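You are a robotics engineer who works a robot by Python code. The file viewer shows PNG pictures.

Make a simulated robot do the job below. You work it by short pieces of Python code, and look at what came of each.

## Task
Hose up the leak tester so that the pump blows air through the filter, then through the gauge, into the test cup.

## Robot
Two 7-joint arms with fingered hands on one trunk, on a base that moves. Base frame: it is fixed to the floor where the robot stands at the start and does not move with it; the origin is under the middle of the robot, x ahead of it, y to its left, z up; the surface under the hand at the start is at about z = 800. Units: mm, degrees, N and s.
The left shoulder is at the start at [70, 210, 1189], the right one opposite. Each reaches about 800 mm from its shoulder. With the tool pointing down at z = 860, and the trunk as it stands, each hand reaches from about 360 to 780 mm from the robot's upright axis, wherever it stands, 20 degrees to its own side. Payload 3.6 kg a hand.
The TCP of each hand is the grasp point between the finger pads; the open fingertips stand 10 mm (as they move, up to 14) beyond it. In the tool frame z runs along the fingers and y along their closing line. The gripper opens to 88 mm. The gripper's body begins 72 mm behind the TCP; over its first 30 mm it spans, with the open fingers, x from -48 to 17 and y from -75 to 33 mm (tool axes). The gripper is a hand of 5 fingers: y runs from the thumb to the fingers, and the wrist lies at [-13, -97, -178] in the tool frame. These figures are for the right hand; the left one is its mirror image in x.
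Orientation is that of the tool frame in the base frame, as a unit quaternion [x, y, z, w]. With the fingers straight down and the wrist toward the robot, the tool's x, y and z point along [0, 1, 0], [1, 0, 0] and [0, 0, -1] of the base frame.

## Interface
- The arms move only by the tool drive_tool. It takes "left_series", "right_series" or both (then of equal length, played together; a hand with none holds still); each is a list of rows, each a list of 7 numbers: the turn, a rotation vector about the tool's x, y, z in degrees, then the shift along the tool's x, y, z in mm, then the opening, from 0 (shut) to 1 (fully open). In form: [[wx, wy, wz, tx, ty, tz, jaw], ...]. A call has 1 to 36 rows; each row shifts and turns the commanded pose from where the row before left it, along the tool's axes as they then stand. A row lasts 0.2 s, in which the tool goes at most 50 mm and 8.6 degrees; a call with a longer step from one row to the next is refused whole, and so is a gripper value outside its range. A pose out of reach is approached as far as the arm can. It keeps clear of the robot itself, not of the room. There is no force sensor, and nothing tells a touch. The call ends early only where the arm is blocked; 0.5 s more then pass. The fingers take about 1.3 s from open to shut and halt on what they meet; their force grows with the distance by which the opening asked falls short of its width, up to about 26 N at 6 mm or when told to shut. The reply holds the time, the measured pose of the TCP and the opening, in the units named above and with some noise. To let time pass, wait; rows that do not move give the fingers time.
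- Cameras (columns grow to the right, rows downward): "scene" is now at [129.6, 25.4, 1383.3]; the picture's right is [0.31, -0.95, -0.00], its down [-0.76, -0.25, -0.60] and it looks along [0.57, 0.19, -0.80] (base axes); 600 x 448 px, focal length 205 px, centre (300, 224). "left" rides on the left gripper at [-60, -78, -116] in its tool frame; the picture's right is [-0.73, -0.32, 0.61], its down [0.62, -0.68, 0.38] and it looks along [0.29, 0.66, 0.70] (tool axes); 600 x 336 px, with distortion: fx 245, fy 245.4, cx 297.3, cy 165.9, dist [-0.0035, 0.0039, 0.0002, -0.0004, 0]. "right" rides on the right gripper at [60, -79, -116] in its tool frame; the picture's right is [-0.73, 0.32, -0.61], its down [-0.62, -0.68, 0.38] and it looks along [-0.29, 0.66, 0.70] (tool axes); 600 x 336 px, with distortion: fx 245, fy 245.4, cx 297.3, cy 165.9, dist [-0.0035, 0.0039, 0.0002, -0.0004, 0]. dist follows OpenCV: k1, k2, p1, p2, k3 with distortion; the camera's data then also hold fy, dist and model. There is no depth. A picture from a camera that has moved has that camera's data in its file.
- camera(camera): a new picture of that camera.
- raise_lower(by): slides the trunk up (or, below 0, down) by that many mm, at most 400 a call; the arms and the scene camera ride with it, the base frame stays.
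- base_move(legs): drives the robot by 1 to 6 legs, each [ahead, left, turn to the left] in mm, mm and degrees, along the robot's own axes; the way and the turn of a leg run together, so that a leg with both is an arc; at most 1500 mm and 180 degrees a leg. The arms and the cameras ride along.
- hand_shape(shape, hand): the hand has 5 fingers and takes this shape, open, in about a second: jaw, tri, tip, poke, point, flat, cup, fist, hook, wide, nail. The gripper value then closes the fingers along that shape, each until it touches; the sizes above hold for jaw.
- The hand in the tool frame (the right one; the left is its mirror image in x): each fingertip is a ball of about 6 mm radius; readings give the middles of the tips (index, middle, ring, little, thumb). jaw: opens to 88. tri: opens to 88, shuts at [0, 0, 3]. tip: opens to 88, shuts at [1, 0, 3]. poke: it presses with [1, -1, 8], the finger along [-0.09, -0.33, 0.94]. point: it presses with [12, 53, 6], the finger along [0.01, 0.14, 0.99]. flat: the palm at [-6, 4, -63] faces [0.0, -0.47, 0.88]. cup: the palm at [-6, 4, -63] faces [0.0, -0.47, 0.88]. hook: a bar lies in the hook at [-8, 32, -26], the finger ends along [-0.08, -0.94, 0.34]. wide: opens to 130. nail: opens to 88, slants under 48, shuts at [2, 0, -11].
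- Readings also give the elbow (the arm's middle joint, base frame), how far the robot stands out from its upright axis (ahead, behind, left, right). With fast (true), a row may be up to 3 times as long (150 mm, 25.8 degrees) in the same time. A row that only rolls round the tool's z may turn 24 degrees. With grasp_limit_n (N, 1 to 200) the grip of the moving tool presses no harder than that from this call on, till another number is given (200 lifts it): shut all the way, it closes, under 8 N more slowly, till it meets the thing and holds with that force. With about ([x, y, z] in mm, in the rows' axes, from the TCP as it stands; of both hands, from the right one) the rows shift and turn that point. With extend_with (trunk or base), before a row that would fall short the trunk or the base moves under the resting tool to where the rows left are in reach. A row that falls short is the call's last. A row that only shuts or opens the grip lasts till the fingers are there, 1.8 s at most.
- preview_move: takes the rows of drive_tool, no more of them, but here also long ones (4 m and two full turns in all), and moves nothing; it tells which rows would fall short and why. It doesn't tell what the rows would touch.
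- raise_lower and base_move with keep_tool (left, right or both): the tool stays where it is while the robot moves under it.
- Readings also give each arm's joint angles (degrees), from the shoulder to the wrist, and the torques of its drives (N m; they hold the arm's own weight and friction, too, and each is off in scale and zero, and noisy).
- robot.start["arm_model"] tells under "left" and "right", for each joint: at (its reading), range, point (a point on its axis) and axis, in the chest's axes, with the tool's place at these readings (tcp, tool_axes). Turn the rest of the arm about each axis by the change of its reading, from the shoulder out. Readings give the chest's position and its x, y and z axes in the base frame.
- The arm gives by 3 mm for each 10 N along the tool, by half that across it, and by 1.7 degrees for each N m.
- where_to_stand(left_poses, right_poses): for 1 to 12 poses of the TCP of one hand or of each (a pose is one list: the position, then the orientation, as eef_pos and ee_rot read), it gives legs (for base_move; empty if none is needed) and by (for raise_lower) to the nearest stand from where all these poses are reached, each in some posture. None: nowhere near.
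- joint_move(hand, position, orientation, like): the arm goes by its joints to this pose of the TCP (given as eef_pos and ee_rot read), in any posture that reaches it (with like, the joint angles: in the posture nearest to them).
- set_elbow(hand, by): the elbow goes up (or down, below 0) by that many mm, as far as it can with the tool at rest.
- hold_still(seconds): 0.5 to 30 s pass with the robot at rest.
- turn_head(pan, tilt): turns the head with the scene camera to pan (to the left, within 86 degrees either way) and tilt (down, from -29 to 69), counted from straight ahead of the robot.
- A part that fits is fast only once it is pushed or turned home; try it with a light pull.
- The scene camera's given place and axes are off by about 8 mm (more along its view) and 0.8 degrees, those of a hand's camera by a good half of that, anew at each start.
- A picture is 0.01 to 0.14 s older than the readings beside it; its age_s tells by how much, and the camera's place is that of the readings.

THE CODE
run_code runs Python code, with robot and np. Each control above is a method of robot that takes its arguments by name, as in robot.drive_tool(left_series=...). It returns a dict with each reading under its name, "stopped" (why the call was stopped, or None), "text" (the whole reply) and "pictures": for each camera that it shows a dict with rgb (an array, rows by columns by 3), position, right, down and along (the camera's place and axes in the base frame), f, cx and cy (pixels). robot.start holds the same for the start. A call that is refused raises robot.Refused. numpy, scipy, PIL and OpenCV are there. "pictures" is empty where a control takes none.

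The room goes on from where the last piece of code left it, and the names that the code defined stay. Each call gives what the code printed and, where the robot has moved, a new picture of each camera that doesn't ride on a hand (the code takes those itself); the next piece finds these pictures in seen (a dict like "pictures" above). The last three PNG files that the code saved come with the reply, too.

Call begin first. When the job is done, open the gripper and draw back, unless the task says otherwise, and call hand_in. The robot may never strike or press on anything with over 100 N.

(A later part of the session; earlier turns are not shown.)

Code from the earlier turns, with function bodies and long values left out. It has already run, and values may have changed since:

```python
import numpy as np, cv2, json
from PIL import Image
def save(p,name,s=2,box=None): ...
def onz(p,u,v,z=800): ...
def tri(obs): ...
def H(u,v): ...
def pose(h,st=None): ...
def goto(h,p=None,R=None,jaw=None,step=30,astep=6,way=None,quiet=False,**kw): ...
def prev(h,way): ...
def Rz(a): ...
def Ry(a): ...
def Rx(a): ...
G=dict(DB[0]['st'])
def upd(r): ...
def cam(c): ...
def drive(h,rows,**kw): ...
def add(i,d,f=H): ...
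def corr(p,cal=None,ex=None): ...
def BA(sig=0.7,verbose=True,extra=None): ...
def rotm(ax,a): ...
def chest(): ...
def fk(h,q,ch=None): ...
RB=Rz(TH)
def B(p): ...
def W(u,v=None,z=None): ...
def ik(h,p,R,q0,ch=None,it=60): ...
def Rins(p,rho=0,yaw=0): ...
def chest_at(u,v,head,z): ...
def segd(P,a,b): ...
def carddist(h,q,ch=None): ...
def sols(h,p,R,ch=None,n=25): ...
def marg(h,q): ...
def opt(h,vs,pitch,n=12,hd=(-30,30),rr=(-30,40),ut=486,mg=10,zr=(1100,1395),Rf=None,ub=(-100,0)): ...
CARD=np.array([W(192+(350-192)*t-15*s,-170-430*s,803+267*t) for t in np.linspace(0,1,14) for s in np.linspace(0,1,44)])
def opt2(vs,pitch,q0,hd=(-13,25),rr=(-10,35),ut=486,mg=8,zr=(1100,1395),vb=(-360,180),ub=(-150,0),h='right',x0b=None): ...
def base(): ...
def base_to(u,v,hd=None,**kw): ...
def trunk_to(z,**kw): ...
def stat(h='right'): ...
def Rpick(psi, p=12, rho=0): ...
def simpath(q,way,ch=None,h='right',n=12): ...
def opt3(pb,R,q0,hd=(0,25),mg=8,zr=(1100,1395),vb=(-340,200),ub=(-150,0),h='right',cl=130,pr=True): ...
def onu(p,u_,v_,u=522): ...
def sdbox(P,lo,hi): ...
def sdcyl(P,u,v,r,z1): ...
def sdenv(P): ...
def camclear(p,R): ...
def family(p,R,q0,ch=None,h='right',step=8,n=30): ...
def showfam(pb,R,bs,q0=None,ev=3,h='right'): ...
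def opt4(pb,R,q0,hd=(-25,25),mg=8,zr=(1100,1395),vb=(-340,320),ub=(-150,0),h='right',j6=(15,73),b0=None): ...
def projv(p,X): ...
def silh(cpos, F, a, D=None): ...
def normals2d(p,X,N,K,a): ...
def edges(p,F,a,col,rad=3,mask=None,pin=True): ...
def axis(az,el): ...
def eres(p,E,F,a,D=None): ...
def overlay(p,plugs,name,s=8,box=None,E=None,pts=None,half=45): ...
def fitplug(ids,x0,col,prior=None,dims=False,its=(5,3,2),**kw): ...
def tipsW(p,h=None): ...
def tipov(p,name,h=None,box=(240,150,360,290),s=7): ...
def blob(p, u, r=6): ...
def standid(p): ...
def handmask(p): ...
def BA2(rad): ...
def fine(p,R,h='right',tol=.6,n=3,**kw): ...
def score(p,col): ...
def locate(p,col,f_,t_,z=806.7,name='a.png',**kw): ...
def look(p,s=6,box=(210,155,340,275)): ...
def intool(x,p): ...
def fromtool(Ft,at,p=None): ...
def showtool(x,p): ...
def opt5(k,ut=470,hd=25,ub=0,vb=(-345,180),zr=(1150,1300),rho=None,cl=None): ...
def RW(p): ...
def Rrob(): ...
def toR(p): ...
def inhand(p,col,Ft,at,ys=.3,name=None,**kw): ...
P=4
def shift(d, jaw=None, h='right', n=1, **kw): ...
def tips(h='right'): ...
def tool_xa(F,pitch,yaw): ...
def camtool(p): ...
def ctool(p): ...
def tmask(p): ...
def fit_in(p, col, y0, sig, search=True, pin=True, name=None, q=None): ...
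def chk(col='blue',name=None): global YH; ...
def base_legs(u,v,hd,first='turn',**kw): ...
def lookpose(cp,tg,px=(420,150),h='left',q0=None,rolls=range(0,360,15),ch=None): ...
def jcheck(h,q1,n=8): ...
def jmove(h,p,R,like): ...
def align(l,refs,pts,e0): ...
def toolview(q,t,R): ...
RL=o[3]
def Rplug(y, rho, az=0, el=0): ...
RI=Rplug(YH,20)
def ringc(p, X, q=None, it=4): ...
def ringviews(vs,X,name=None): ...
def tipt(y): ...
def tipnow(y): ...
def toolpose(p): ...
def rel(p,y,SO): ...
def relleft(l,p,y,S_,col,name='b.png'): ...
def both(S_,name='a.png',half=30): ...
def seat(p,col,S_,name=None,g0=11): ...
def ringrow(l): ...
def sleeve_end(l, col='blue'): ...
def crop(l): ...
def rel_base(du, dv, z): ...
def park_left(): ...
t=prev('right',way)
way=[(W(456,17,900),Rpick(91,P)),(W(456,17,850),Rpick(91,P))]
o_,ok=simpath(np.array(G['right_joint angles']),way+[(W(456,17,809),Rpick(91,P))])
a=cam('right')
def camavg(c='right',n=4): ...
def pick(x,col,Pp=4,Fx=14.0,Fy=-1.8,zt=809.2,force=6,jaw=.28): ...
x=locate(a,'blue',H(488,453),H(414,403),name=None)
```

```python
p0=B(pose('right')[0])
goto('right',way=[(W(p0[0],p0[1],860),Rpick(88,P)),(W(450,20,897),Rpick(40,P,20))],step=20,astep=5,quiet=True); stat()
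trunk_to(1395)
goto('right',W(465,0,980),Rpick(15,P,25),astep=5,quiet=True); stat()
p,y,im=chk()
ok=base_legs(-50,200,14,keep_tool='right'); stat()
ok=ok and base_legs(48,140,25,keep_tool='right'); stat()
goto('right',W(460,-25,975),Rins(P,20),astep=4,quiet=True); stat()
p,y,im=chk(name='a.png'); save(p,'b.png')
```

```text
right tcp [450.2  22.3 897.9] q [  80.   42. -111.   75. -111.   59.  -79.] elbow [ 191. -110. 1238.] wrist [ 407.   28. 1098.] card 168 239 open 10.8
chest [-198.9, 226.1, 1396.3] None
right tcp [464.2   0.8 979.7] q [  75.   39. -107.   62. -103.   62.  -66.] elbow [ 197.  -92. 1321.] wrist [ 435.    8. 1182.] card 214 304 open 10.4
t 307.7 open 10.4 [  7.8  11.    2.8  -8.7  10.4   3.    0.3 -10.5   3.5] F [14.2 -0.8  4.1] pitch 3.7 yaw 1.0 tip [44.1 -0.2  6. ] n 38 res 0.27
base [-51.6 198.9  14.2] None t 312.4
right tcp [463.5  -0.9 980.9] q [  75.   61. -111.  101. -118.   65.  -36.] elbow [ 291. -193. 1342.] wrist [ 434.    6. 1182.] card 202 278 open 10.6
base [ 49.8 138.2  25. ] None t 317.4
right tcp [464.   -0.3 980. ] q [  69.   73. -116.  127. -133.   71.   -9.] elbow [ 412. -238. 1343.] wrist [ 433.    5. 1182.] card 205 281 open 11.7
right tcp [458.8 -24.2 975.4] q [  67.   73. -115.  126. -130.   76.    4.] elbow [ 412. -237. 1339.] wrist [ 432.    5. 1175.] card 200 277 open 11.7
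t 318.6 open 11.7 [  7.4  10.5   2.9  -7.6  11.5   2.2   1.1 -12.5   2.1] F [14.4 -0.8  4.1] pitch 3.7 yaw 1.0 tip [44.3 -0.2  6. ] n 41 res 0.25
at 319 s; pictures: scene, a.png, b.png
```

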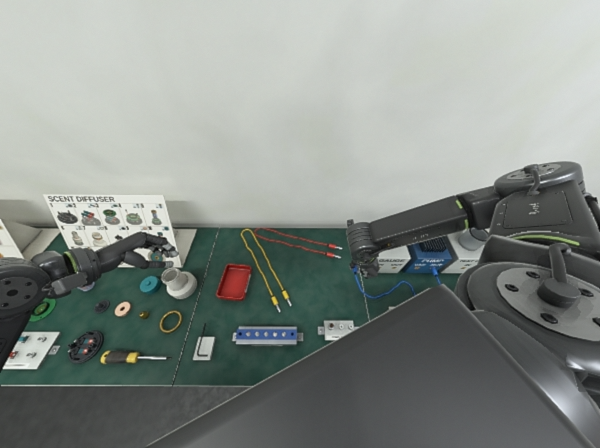

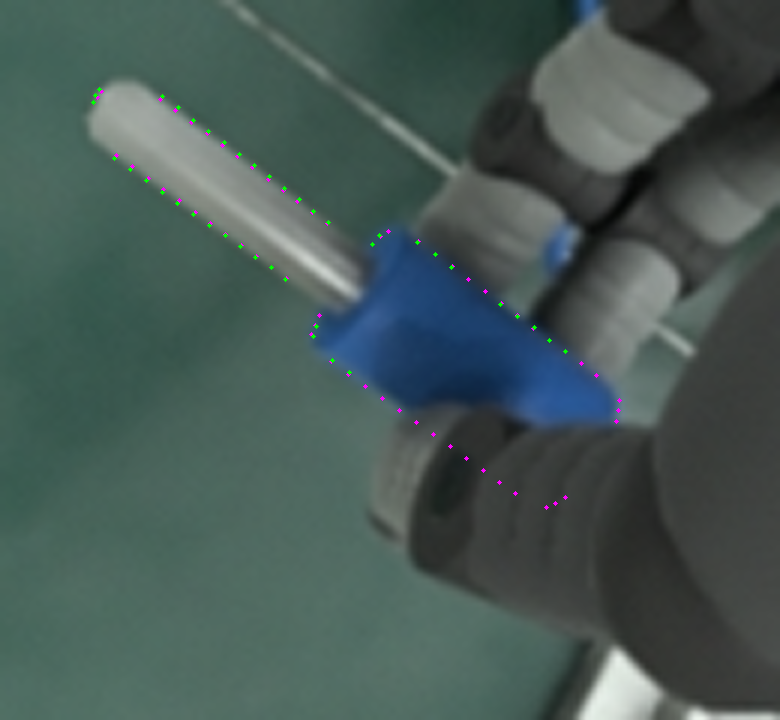

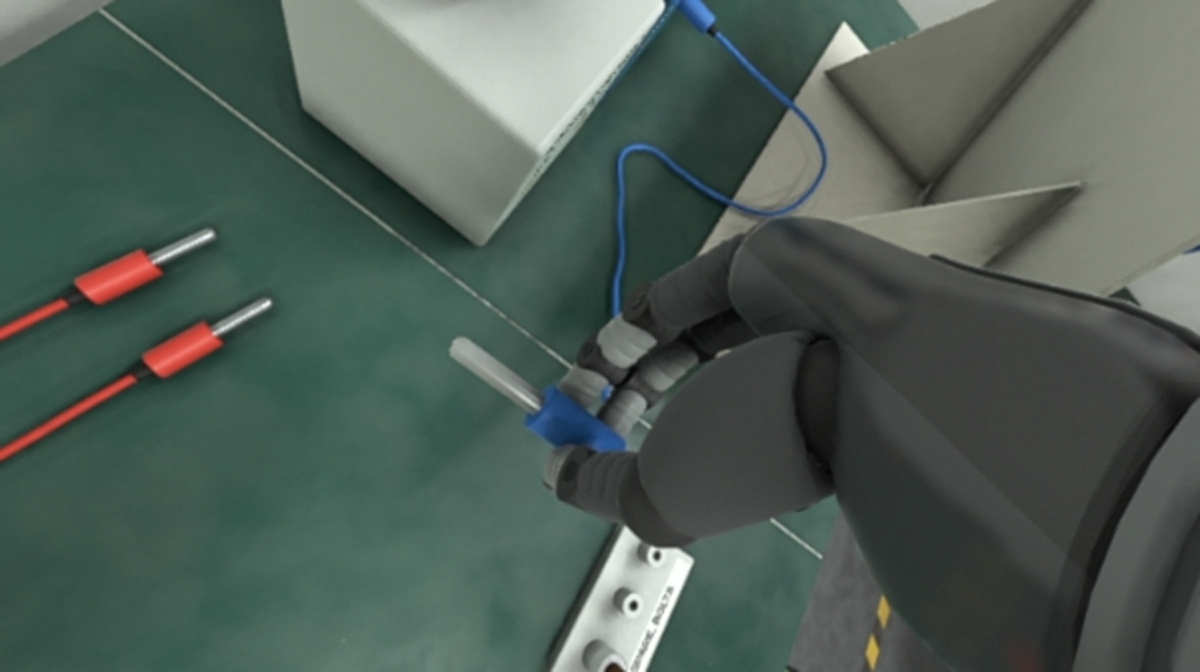

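```python
YH=y.copy()
base_legs(50,-290,25); stat()
RI=Rplug(YH,0); RI2=Rplug(YH,10)
way=[(W(432,-540,945),RI2),(W(432,-660,930),RI),(W(455,-660,850),RI),(W(492,-660,850),RI)]
o_,ok=simpath(np.array(G['right_joint angles']),way); print(ok,[q.round() for q in o_[11::12]],min(min(carddist('right',q)) for q in o_))
print(prev('right',way)[:300])
upd(robot.turn_head(pan=-45,tilt=55))
p,y,im=chk(); save(p,'a.png')
```

```text
base [  47.5 -287.2   24.4] None t 321.7
right tcp [ 459.5 -454.3  975.5] q [  67.   73. -115.  126. -130.   76.    4.] elbow [ 412. -668. 1337.] wrist [ 434. -426. 1173.] card 139 282 open 11.2
True [array([  62.,   77., -121.,  124., -140.,   78.,    3.]), array([  59.,   85., -125.,  115., -146.,   73.,   -4.]), array([  52.,   69., -126.,   95., -142.,   62.,    1.]), array([  54.,   67., -125.,   89., -137.,   60.,   -5.])] 77.38792232596474
every row is in reach
right fingertips at the last pose, as now bent (base frame): [[636.0, -541.0, 847.0], [622.0, -546.0, 846.0], [602.0, -535.0, 903.0], [592.0, -538.0, 908.0], [624.0, -521.0, 847.0]]
t 323.0 open 11.2 [  7.5  10.2   3.8  -7.6  11.5   2.2   0.6 -12.6   1.8] F [14.  -1.4  4. ] pitch 3.7 yaw 0.0 tip [44.  -1.4  6. ] n 34 res 0.15
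at 323 s; pictures: scene, a.png
```

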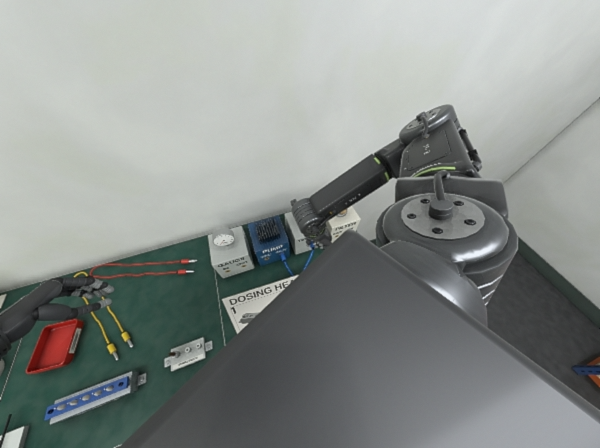

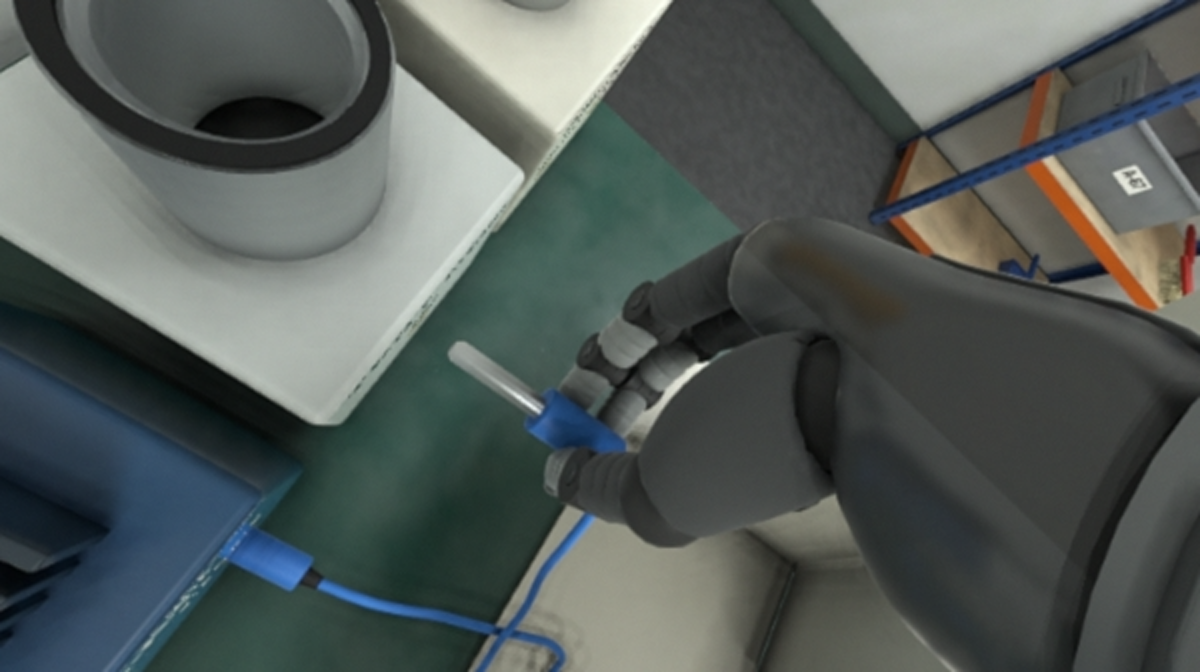

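```python
views=[]
for w in[(W(436,-560,950),RI2),(W(438,-660,945),Rplug(YH,3)),(W(440,-710,935),RI)]:
    goto('right',*w,quiet=True); upd(robot.hold_still(seconds=.5)); stat(); views.append(cam('right'))
for v_,n in zip(views,'bc'):
    im=overlay(corr(v_),[],n+'.png',2,(0,0,600,336),pts=[W(520.5,v,849.4) for v in(-478,-599,-660)])
def ports(views,d):
    rows=[];out={}
    for k,v in d.items():
        obs,ims=ringviews(views,W(520.5,v,849.4))
        if len(obs)>1: X,e=tri(obs); print(k,B(X),e,end=' ')
        P2=np.array([B(onz(*o,849.4)) for o in obs]); print(k,'on z',P2[:,:2].ravel()); out[k]=P2.mean(0)
        rows.append(np.hstack(ims+[np.zeros_like(ims[0])]*(len(views)-len(ims))))
    Image.fromarray(np.vstack(rows)).save('a.png'); return out
PO=ports(views,dict(fOUT=-599,fIN=-660))
```

```text
right tcp [ 434.9 -561.4  950.6] q [  61.   82. -119.  124. -141.   75.   -1.] elbow [ 373. -700. 1350.] wrist [ 409. -498. 1141.] card 100 293 open 10.6
right tcp [ 437.1 -660.2  944.6] q [  58.   90. -120.  117. -145.   70.   -8.] elbow [ 341. -723. 1369.] wrist [ 411. -573. 1127.] card 95 312 open 11.0
right tcp [ 441.6 -709.   934.8] q [  55.   91. -121.  110. -146.   65.  -11.] elbow [ 336. -726. 1372.] wrist [ 415. -614. 1113.] card 92 315 open 11.0
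fOUT [ 519.5 -595.9  848.2] [0.1 0.1] fOUT on z [ 519.4 -595.4  519.3 -595.8]
fIN [ 519.4 -656.   848.2] [0.3 0.6 0.4] fIN on z [ 519.2 -655.   519.2 -656.3  519.1 -655.5]
at 328 s; pictures: scene, b.png, c.png, a.png
```

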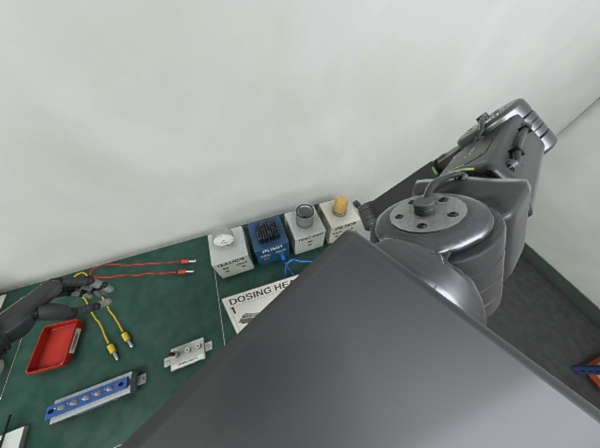

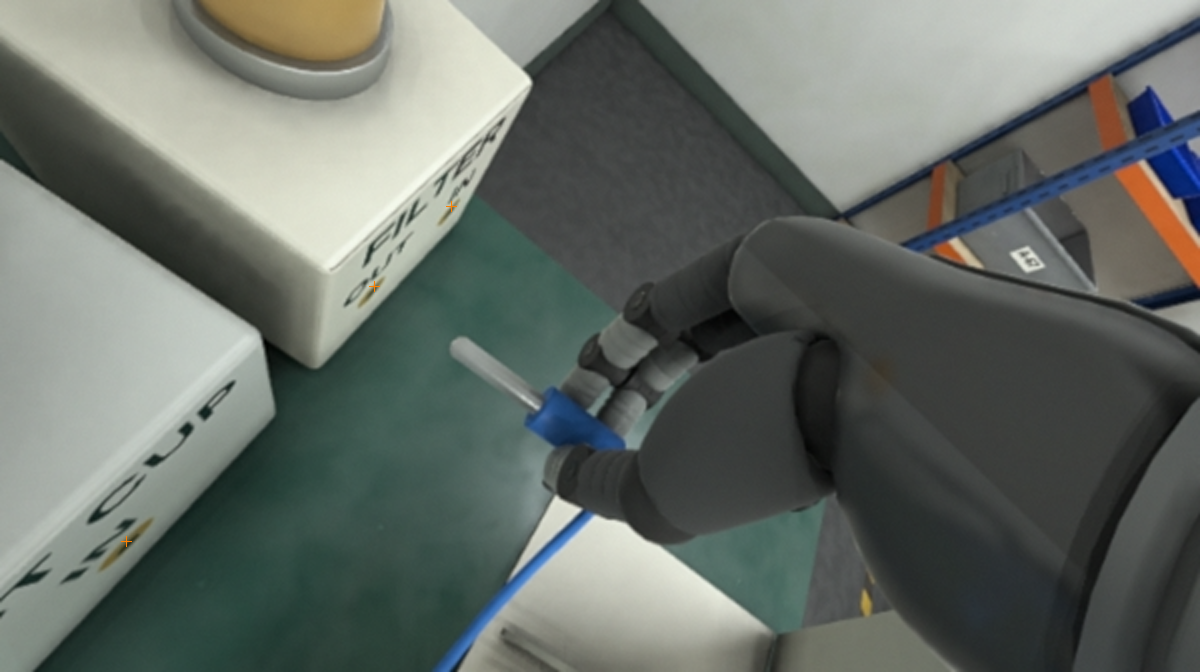

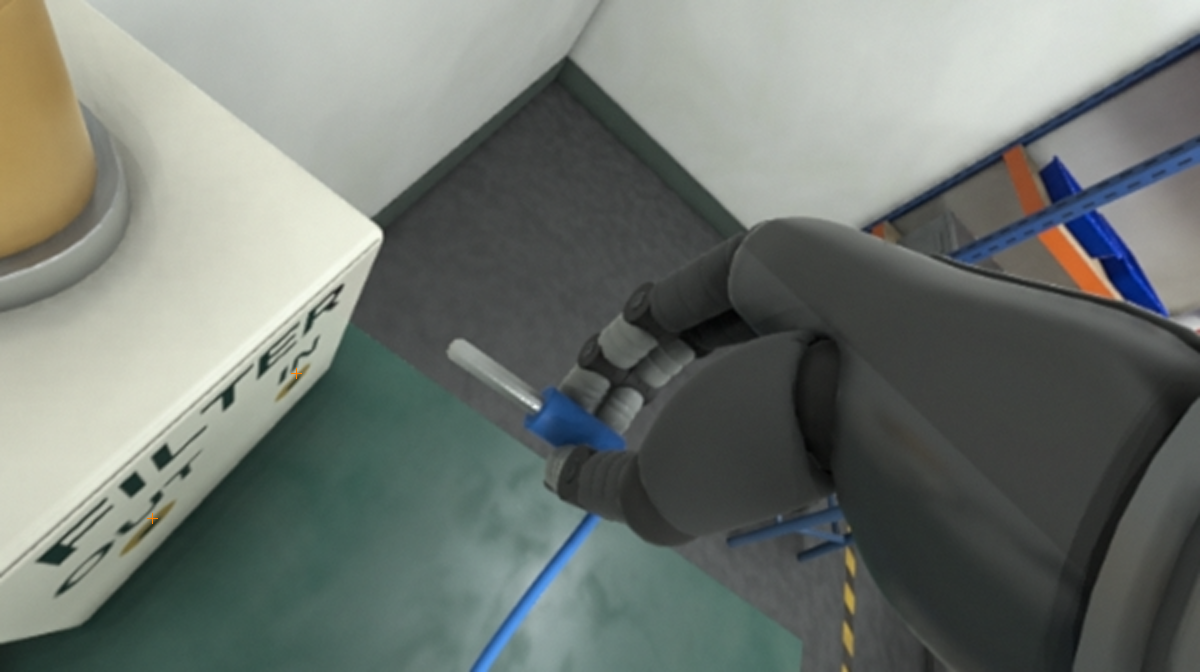

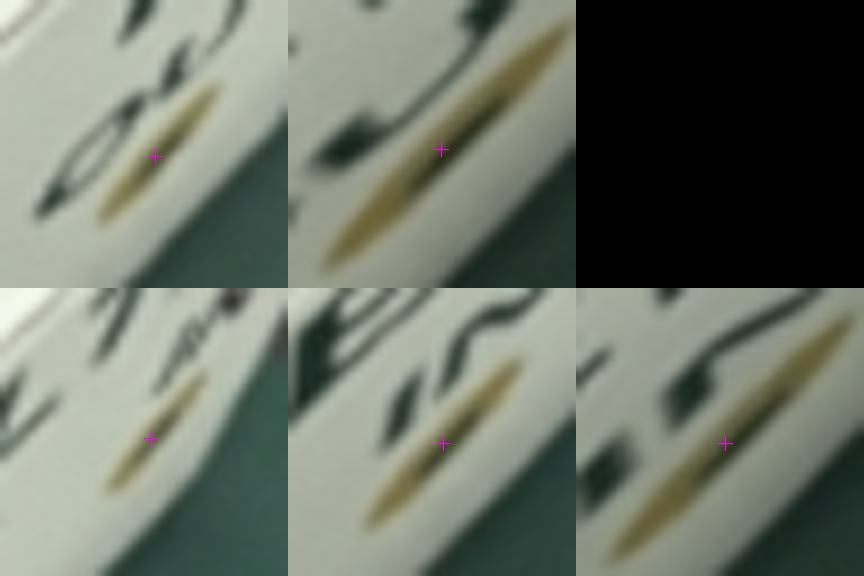

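```python
SO=np.array([519.3,-655.8,849.0])
p,y,im=chk(); YH=y.copy(); RI=Rplug(YH,0)
goto('right',way=[(W(SO+[-24,0,70])-RI@tipt(YH),RI),(W(SO+[-24,0,0])-RI@tipt(YH),RI)],step=20,quiet=True); upd(robot.hold_still(seconds=.5)); stat()
p,y,im=chk(); save(p,'a.png'); d,S_=rel(p,y,SO)
for cp,px in(([440,-250,1070],(440,170)),([450,-290,1060],(420,170)),([440,-200,1040],(420,170))):
  out=lookpose(cp,SO,px=px,q0=np.array([22,14,-42,74,76,-52,4.]),rolls=range(0,360,20))
  for o in out[:4]: print(cp,round(o[0]),round(o[1]),B(o[2]),o[4].round(),'wrist',B(fk('left',o[4])[2][5]).round(),'elbow',B(fk('left',o[4])[2][3]).round(),'card %.0f %.0f'%carddist('left',o[4]))
```

```text
t 328.4 open 11.0 [  6.8  12.1   3.2  -7.7  11.3   2.7  -0.2 -11.3   2. ] F [14.7 -1.1  4.1] pitch 3.7 yaw 0.1 tip [44.6 -1.   6. ] n 39 res 0.14
right tcp [ 450.6 -656.4  850.8] q [  49.   70. -123.   96. -143.   63.    1.] elbow [ 395. -668. 1300.] wrist [ 424. -561. 1029.] card 84 246 open 11.5
t 330.8 open 11.5 [  6.8  12.1   3.2  -6.7  11.7   1.3   1.3 -11.9   2. ] F [14.8 -0.6  4. ] pitch 3.7 yaw 1.8 tip [44.7  0.3  6. ] n 31 res 0.08
socket [ 520.1 -655.1  849. ] tip [ 496.6 -656.   848.2] d [23.5  0.9  0.8] axis az -1.2 el -0.1
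[440, -250, 1070] 23 16 [ 502.2 -324.5  952.8] [ 26.  -7. -50.  57.  74. -42. -10.] wrist [ 449. -155. 1051.] elbow [ 184.  -62. 1132.] card 47 206
[440, -250, 1070] 27 13 [ 522.5 -330.   970.3] [ 29. -10. -49.  52.  82. -43. -36.] wrist [ 468. -157. 1062.] elbow [ 202.  -69. 1144.] card 54 194
[440, -250, 1070] 33 19 [ 477.1 -323.5  942.1] [ 22.  -4. -52.  63.  65. -44.  17.] wrist [ 427. -157. 1046.] elbow [ 163.  -53. 1122.] card 41 220
[440, -250, 1070] 42 11 [ 535.4 -339.5  992.4] [ 32. -12. -48.  50.  88. -45. -58.] wrist [ 483. -163. 1079.] elbow [ 215.  -74. 1154.] card 63 186
[450, -290, 1060] 26 5 [ 515.2 -371.1  949. ] [ 31. -18. -48.  37.  83. -42. -32.] wrist [ 473. -197. 1044.] elbow [ 221. -106. 1163.] card 32 171
[450, -290, 1060] 29 9 [ 493.8 -368.3  937.2] [ 27. -14. -51.  46.  74. -41.  -4.] wrist [ 451. -196. 1035.] elbow [ 199.  -95. 1144.] card 15 184
[450, -290, 1060] 36 1 [ 531.3 -378.   966.3] [ 35. -22. -47.  31.  89. -45. -57.] wrist [ 491. -202. 1059.] elbow [ 240. -116. 1182.] card 53 166
[450, -290, 1060] 43 12 [ 469.8 -369.9  932.1] [ 23. -11. -53.  55.  65. -43.  25.] wrist [ 427. -199. 1033.] elbow [ 175.  -85. 1128.] card 10 199
[440, -200, 1040] 32 14 [ 491.2 -293.4  931.4] [ 27.  -9. -42.  42.  91. -51. -28.] wrist [ 449. -109. 1006.] elbow [ 193.  -61. 1138.] card 80 202
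[440, -200, 1040] 32 11 [ 511.1 -295.9  945.7] [ 32. -12. -41.  36.  96. -54. -52.] wrist [ 470. -111. 1018.] elbow [ 215.  -68. 1155.] card 78 189
[440, -200, 1040] 42 18 [ 467.8 -294.3  923.9] [ 22.  -5. -44.  51.  83. -50.  -1.] wrist [ 426. -112. 1002.] elbow [ 166.  -53. 1123.] card 77 219
[440, -200, 1040] 43 9 [ 524.9 -301.7  965.3] [ 34. -14. -40.  34.  98. -57. -72.] wrist [ 487. -115. 1035.] elbow [ 228.  -73. 1166.] card 80 183
at 331 s; pictures: scene, a.png
```

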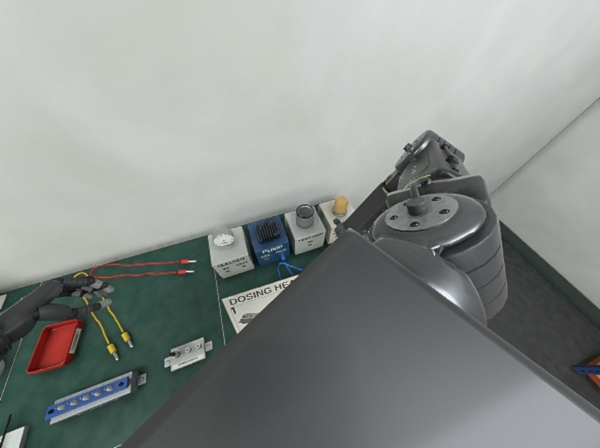

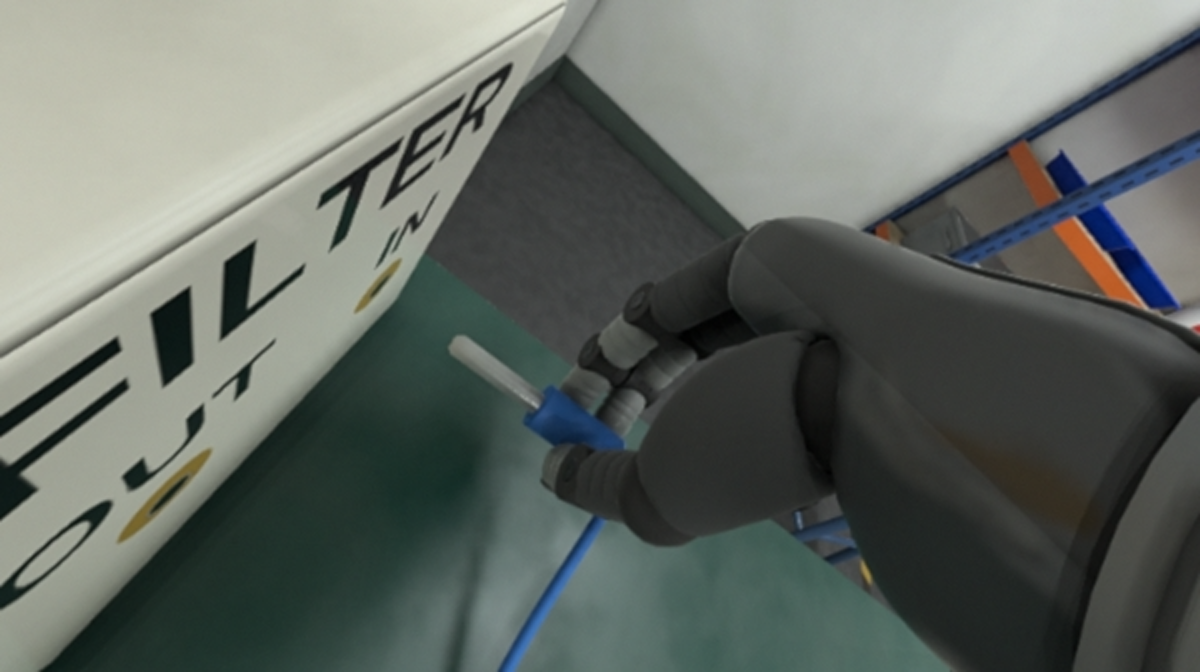

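```python
out=lookpose([425,-95,1050],SO,px=(500,170),q0=np.array([22,14,-42,74,76,-52,4.]),rolls=range(0,360,10))
for o in out[:6]: print(round(o[0]),round(o[1]),B(o[2]),o[4].round(),'wrist',B(fk('left',o[4])[2][5]).round(),'elbow',B(fk('left',o[4])[2][3]).round(),'card %.0f %.0f'%carddist('left',o[4]))
stat('left')
```

```text
21 28 [ 507.8 -169.1  946.1] [ 25.   5. -37.  57.  92. -50. -33.] wrist [ 430.   -0. 1028.] elbow [ 155.    6. 1127.] card 172 264
23 30 [ 494.4 -167.6  935.8] [ 24.   7. -39.  60.  88. -50. -20.] wrist [ 421.   -1. 1025.] elbow [ 146.   10. 1124.] card 172 272
23 27 [ 519.3 -171.6  958.5] [ 26.   4. -36.  56.  96. -51. -45.] wrist [ 439.   -0. 1032.] elbow [ 163.    2. 1130.] card 170 257
28 31 [ 479.4 -167.3  927.7] [ 22.   9. -40.  63.  83. -50.  -6.] wrist [ 411.   -2. 1024.] elbow [ 136.   15. 1121.] card 172 280
29 26 [ 528.5 -175.   972.4] [ 27.   3. -34.  54.  99. -53. -57.] wrist [ 447.   -1. 1038.] elbow [ 170.   -2. 1133.] card 169 251
36 30 [ 463.3 -168.   922.1] [ 21.  10. -41.  66.  79. -51.   7.] wrist [ 402.   -4. 1025.] elbow [ 126.   20. 1119.] card 171 289
left tcp [ 389.1    2.  1177.8] q [ 18.  49. -20. 124.  77. -60.  21.] elbow [   9.  175. 1207.] wrist [ 280.  119. 1303.] card 378 461 open 7.4
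at 331 s; pictures: none, as the robot has not moved
```

```python
LH=np.array([[x_,y_,z_] for x_ in(-20,14,48) for y_ in(-57,0,40) for z_ in(-109,-50,9)])
def lview(cp,tg,px,want=25):
    out=lookpose(cp,tg,px=px,q0=np.array([22,14,-42,74,76,-52,4.]),rolls=range(0,360,10))
    for o in out:
        Pb=(LH@o[3].T+o[2])@RB; cl=min(sdenv(Pb).min(),np.linalg.norm((Pb@RB.T)[:,None]-CARD[None],axis=2).min())
        if cl>want and o[1]>12 and min(carddist('left',o[4]))>110:
            way=[(o[2]+W(-15,55,110),o[3]),(o[2],o[3])]; t=prev('left',way)
            print(round(o[0]),'clear %.0f'%cl,B(o[2]),t[:60])
            if 'every row' in t: goto('left',way=way,step=40,quiet=True); stat('left'); upd(robot.hold_still(seconds=.5)); return True
    return False
lview([420,-85,1065],SO,(500,170))
l=cam('left'); save(l,'a.png'); p,y,im=chk(); d,S_=rel(p,y,SO); dl=relleft(l,p,y,S_,'blue')
```

```text
36 clear 26 [ 457.9 -155.6  935.7] every row is in reach
left fingertips at the last pose, as n
left tcp [ 457.7 -155.5  935. ] q [ 20.  14. -41.  72.  77. -53.  12.] elbow [ 112.   34. 1119.] wrist [ 393.    7. 1042.] card 181 307 open 7.4
t 333.8 open 9.8 [  6.8  12.1   3.2  -7.3  10.9   3.1   1.  -10.8   2.6] F [14.9 -1.1  4.1] pitch 3.7 yaw 0.9 tip [44.8 -0.6  6. ] n 33 res 0.07
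socket [ 520.  -655.2  849. ] tip [ 496.9 -655.5  848. ] d [23.1  0.3  1. ] axis az -0.3 el -0.1
left: off [ 1.7 -1.4] plug higher than thought by 0.0, ahead by 0.0 0
at 334 s; pictures: scene, a.png, b.png
```

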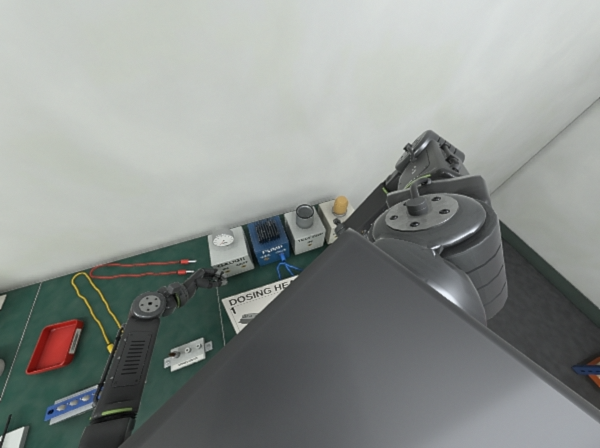

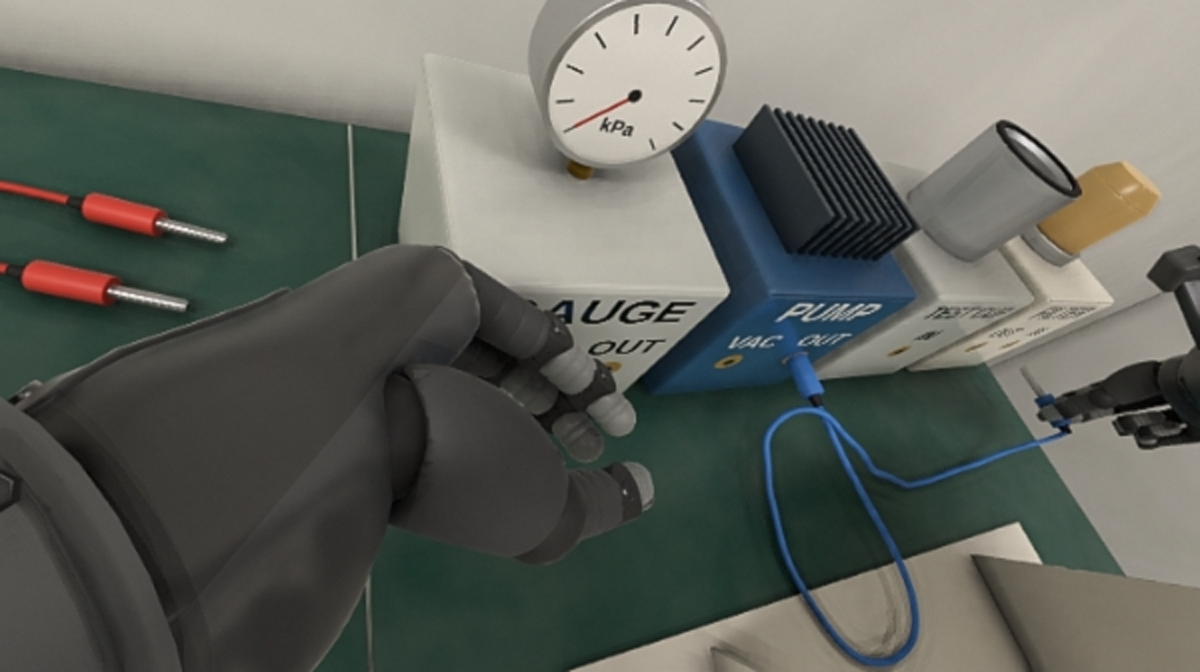

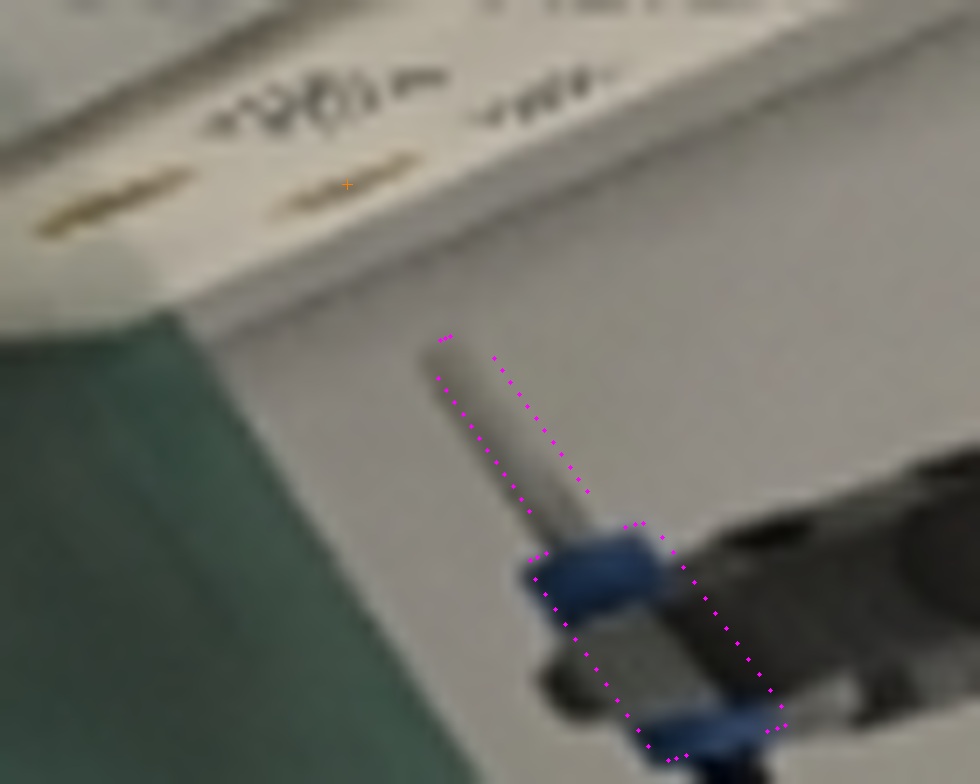

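```python
OFF=np.array([1.7,-1.4])
shift([19,.8,1.7],n=4); upd(robot.hold_still(seconds=.5)); print(tipnow(y),np.round(G['right_joint torques'],1))
l,p,im=both(S_,half=22)
```

```text
[ 514.9 -655.2  849.4] [ 3.6  6.6  2.2 -0.  -0.2  0.4 -0.1]
at 336 s; pictures: scene, a.png
```

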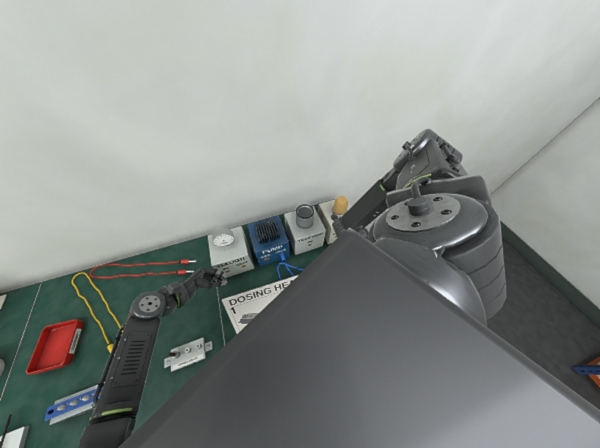

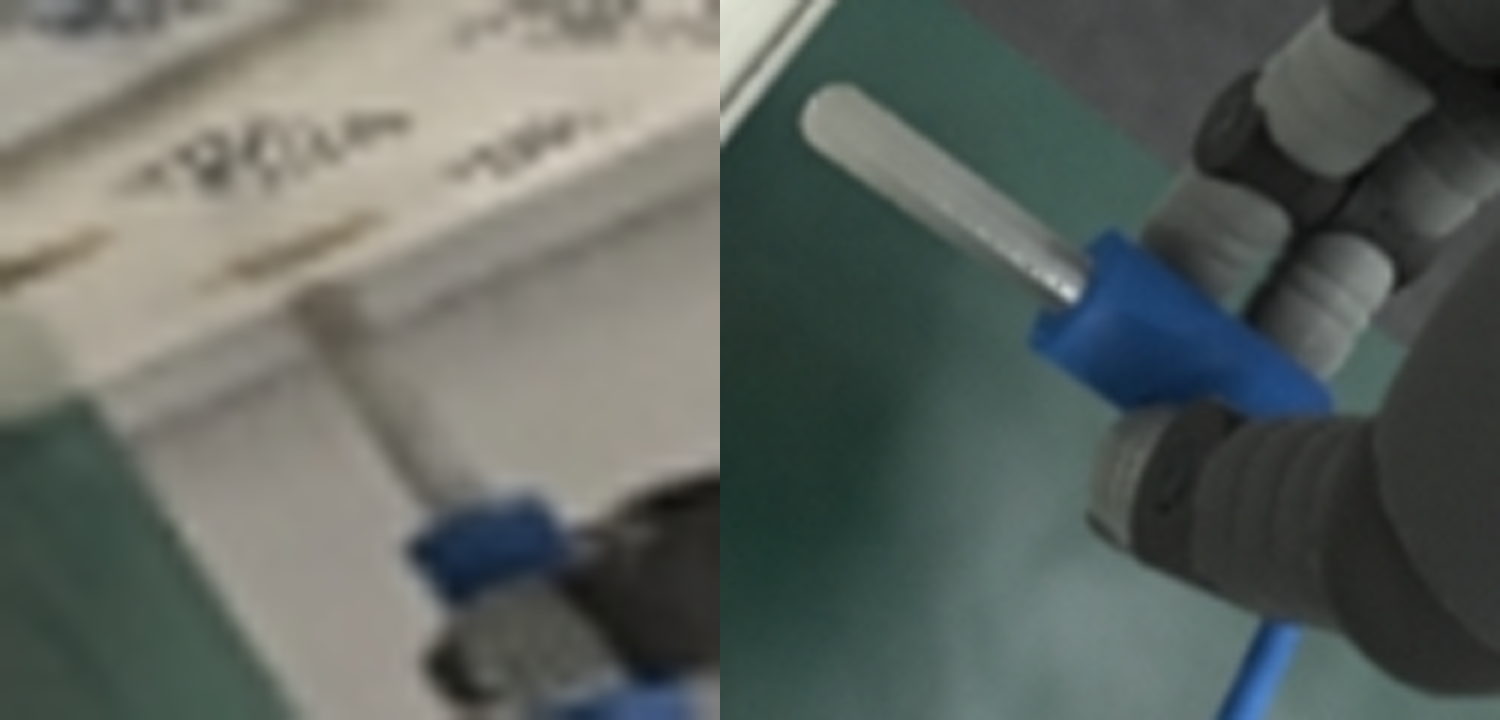

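```python
def push_steps(S_,steps,lim,half=22,force=None,name='a.png'):
    T0=np.array(G['right_joint torques']) if TQ0 is None else TQ0; ims=[]
    for d_ in steps:
        shift([d_,0,0],n=2,**({'grasp_limit_n':force} if force else {})); dT=np.array(G['right_joint torques'])-T0
        Fz=force_u(dT); print(B(pose('right')[0]),'open',G['right_opening'],tips(),'F %.1f'%Fz)
        l=cam('left'); q=corr(l); c=CC
        ims.append(cv2.resize(overlay(q,[],None,12,(c[0]-half,c[1]-half,c[0]+half,c[1]+half)),(480,480),interpolation=cv2.INTER_AREA))
        if Fz>lim: print('limit'); break
    n=len(ims); ims+=[np.zeros_like(ims[0])]*(-n%3)
    Image.fromarray(np.vstack([np.hstack(ims[i:i+3]) for i in range(0,len(ims),3)])).save(name); return Fz
def force_u(dT):
    p_,R_,pts,ax=fk('right',G['right_joint angles']); j=np.cross(ax,p_-pts)@W(1,0,0)/1000
    w=np.array([.5,.5,.7,1.5,4,4,4])**2; return float((w*j*dT).sum()/(w*j*j).sum())
TQ0=np.array(G['right_joint torques']); CC=(projv(corr(l),W(S_+[-18,0,0]))+OFF).round().astype(int)
push_steps(S_,[4,3,3,4],4.5)
```

```text
[ 474.2 -656.2  854.3] open 10.3 [  8.   11.1   3.4  -7.9  11.    2.6   1.  -10.8   2.6] F -0.4
[ 475.6 -655.1  854.8] open 10.3 [  8.   11.1   3.4  -7.9  11.    2.6   1.  -10.8   2.6] F 0.3
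[ 479.9 -654.7  853.7] open 10.3 [  8.   11.1   3.4  -7.9  11.    2.6   1.  -10.8   2.6] F 0.0
[ 484.7 -655.2  853.2] open 9.2 [  7.2  11.    2.9  -7.9  11.    2.6   1.  -10.8   2.6] F 0.5
at 339 s; pictures: scene, a.png
```

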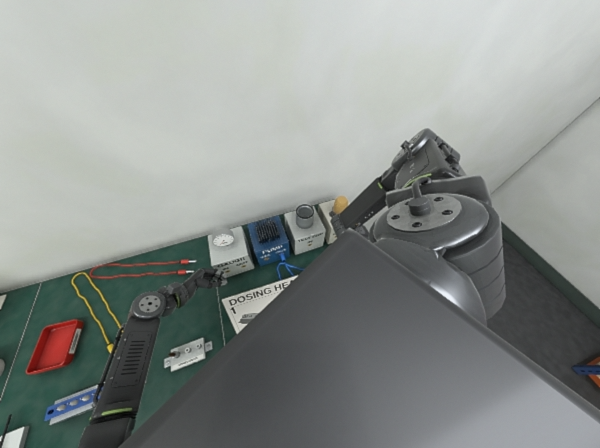

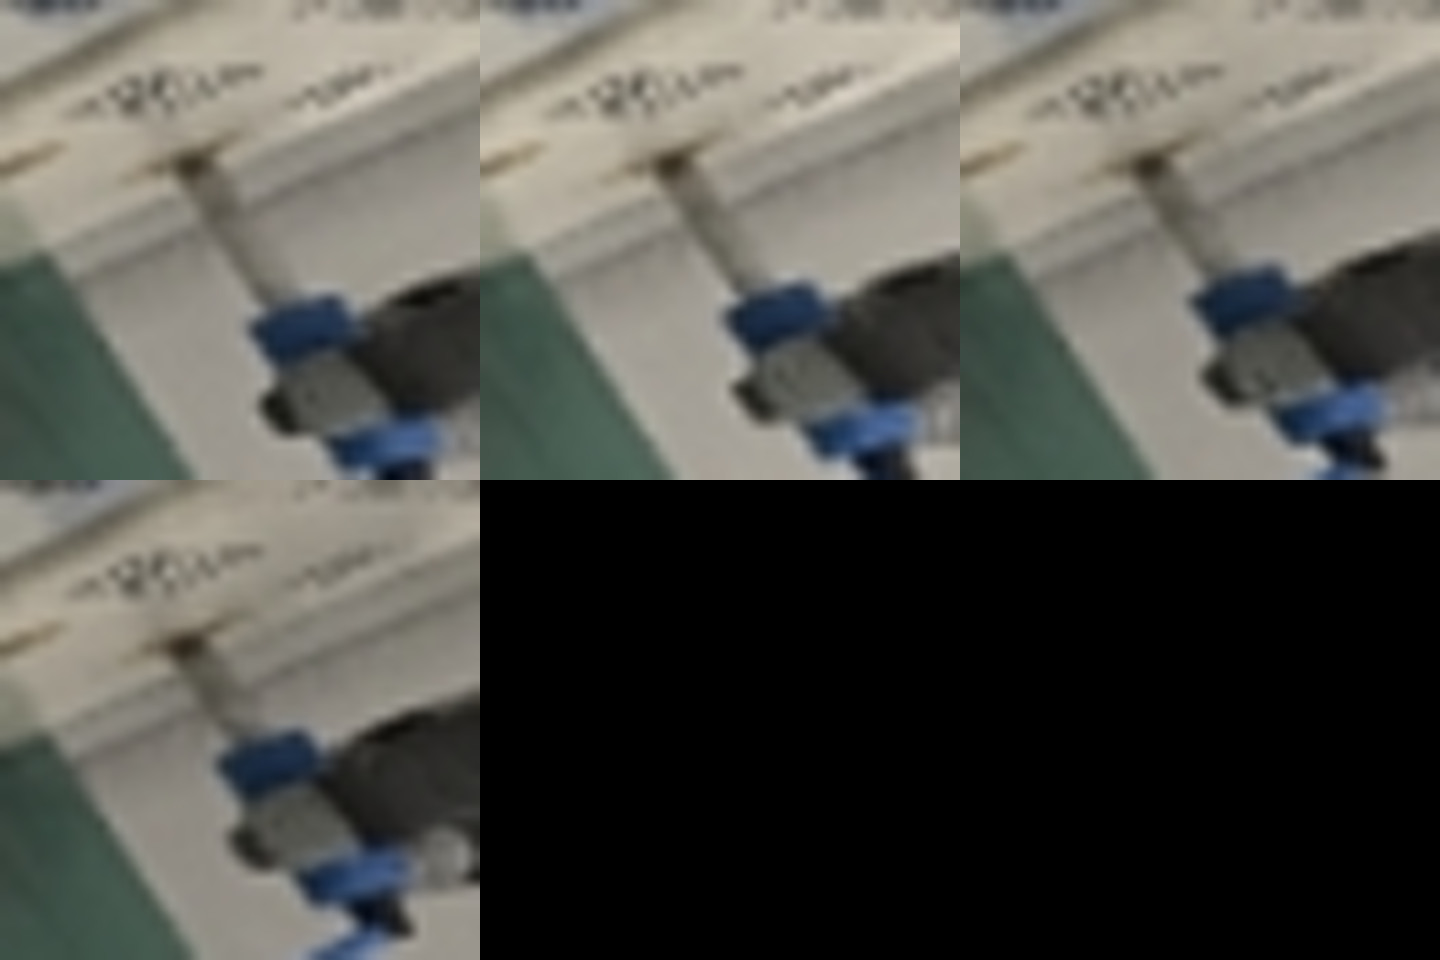

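```python
push_steps(S_,[4,4,3,2],6,force=10); l=cam('left'); save(l,'b.png',4,(420,60,600,260))
```

```text
[ 486.1 -656.5  853.3] open 10.2 [  8.2  11.3   2.4  -7.3  10.8   2.4   0.4 -11.1   2. ] F 4.1
[ 490.8 -656.4  853.8] open 10.1 [  8.2  11.3   2.4  -7.3  10.8   2.4  -0.1 -11.    3.6] F 3.5
[ 492.4 -656.6  854.2] open 10.1 [  8.2  11.3   2.4  -7.3  10.8   2.4  -0.1 -11.    3.6] F 5.4
[ 491.7 -657.   852.9] open 9.8 [  8.2  11.3   2.4  -7.3  10.8   2.4  -0.1 -11.    3.6] F 6.9
limit
at 342 s; pictures: scene, a.png, b.png
```

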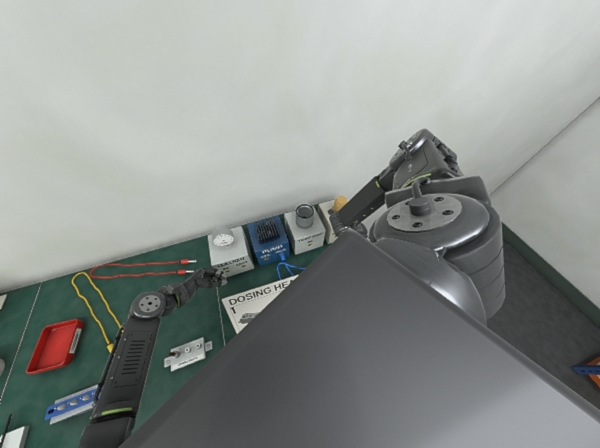

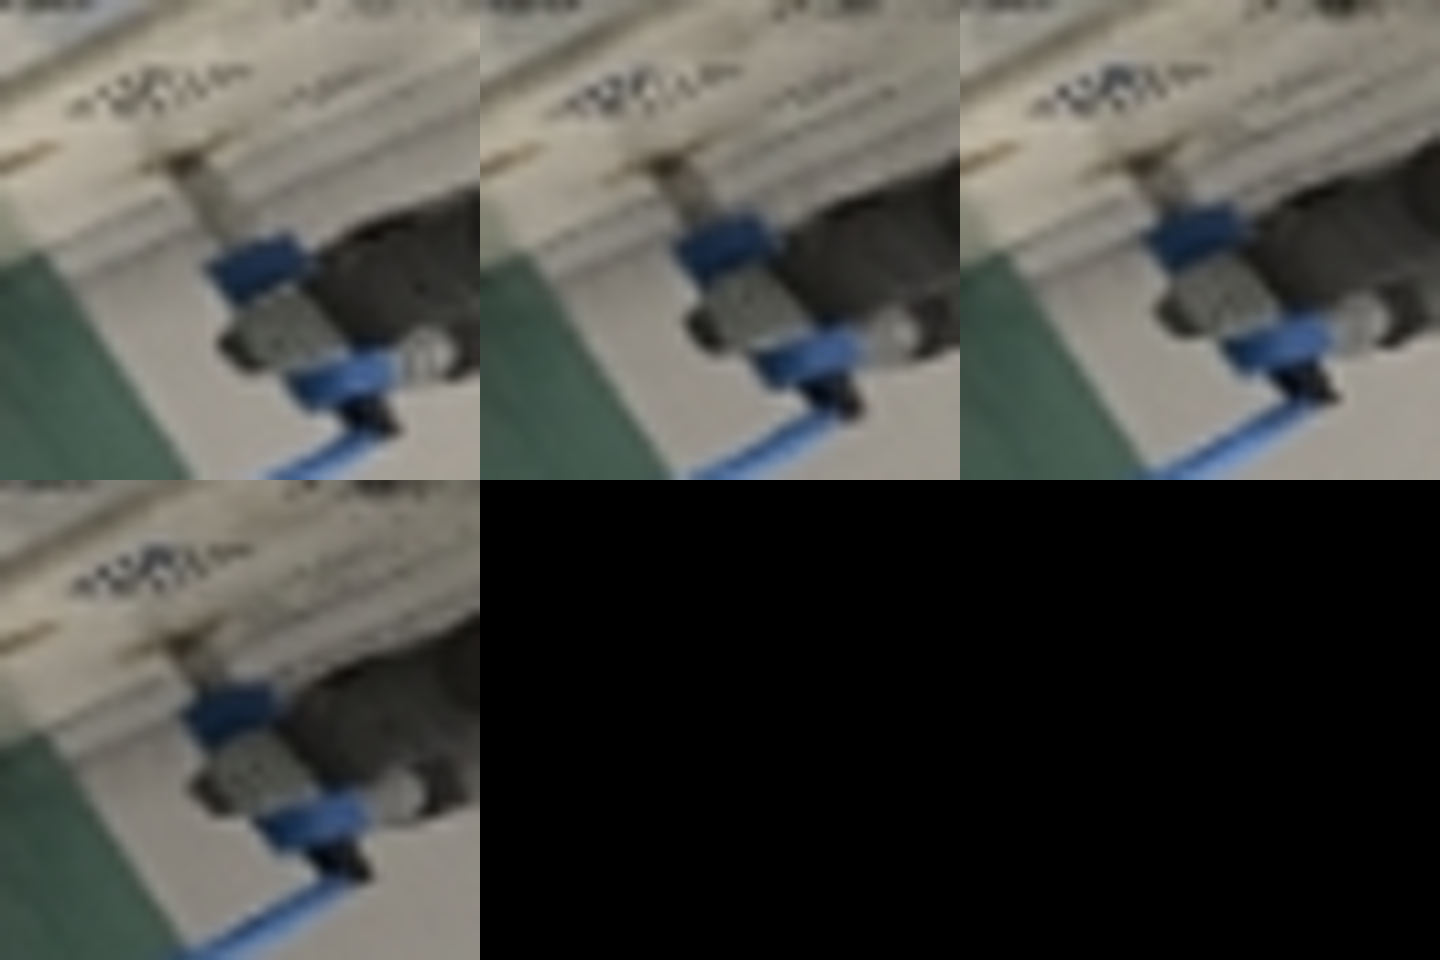

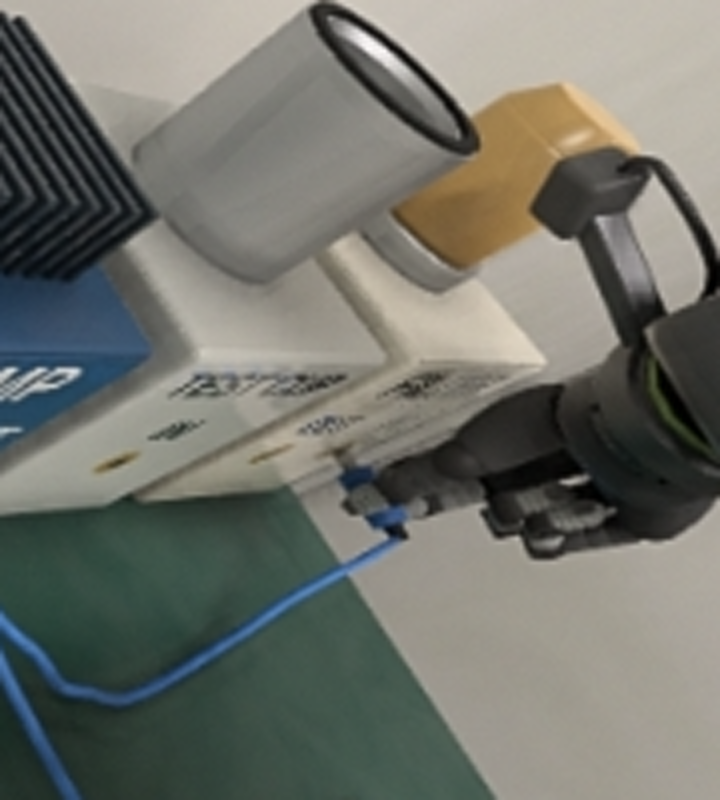

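```python
def release_measure(S_,col,R,g0=12,back=3,name='a.png',vo=0):
    shift([-back,0,0],n=2); shift([0,0,0],jaw=.26,n=2)
    p_,R_=pose('right'); top=p_+R_@[0,0,-34]; tb=B(top)
    goto('right',way=[(top,R_),(W(456,tb[1]+vo,tb[2]),R)],quiet=True); upd(robot.hold_still(seconds=.5)); stat()
    p=cam('right'); xs=seat(p,col,S_,name,g0=g0); print('gap',S_[0]-xs[0]); return xs,p
xs,p=release_measure(S_,'blue',RI); save(p,'b.png')
```

```text
right tcp [ 455.9 -655.7  888.1] q [  52.   76. -120.  103. -143.   67.   -3.] elbow [ 384. -688. 1325.] wrist [ 431. -560. 1066.] card 93 271 open 23.7
fit [ 505.8 -656.1  849.    -0.9   -0.2] n [36] med res 0.07
gap 14.182248452833107
at 346 s; pictures: scene, a.png, b.png
```

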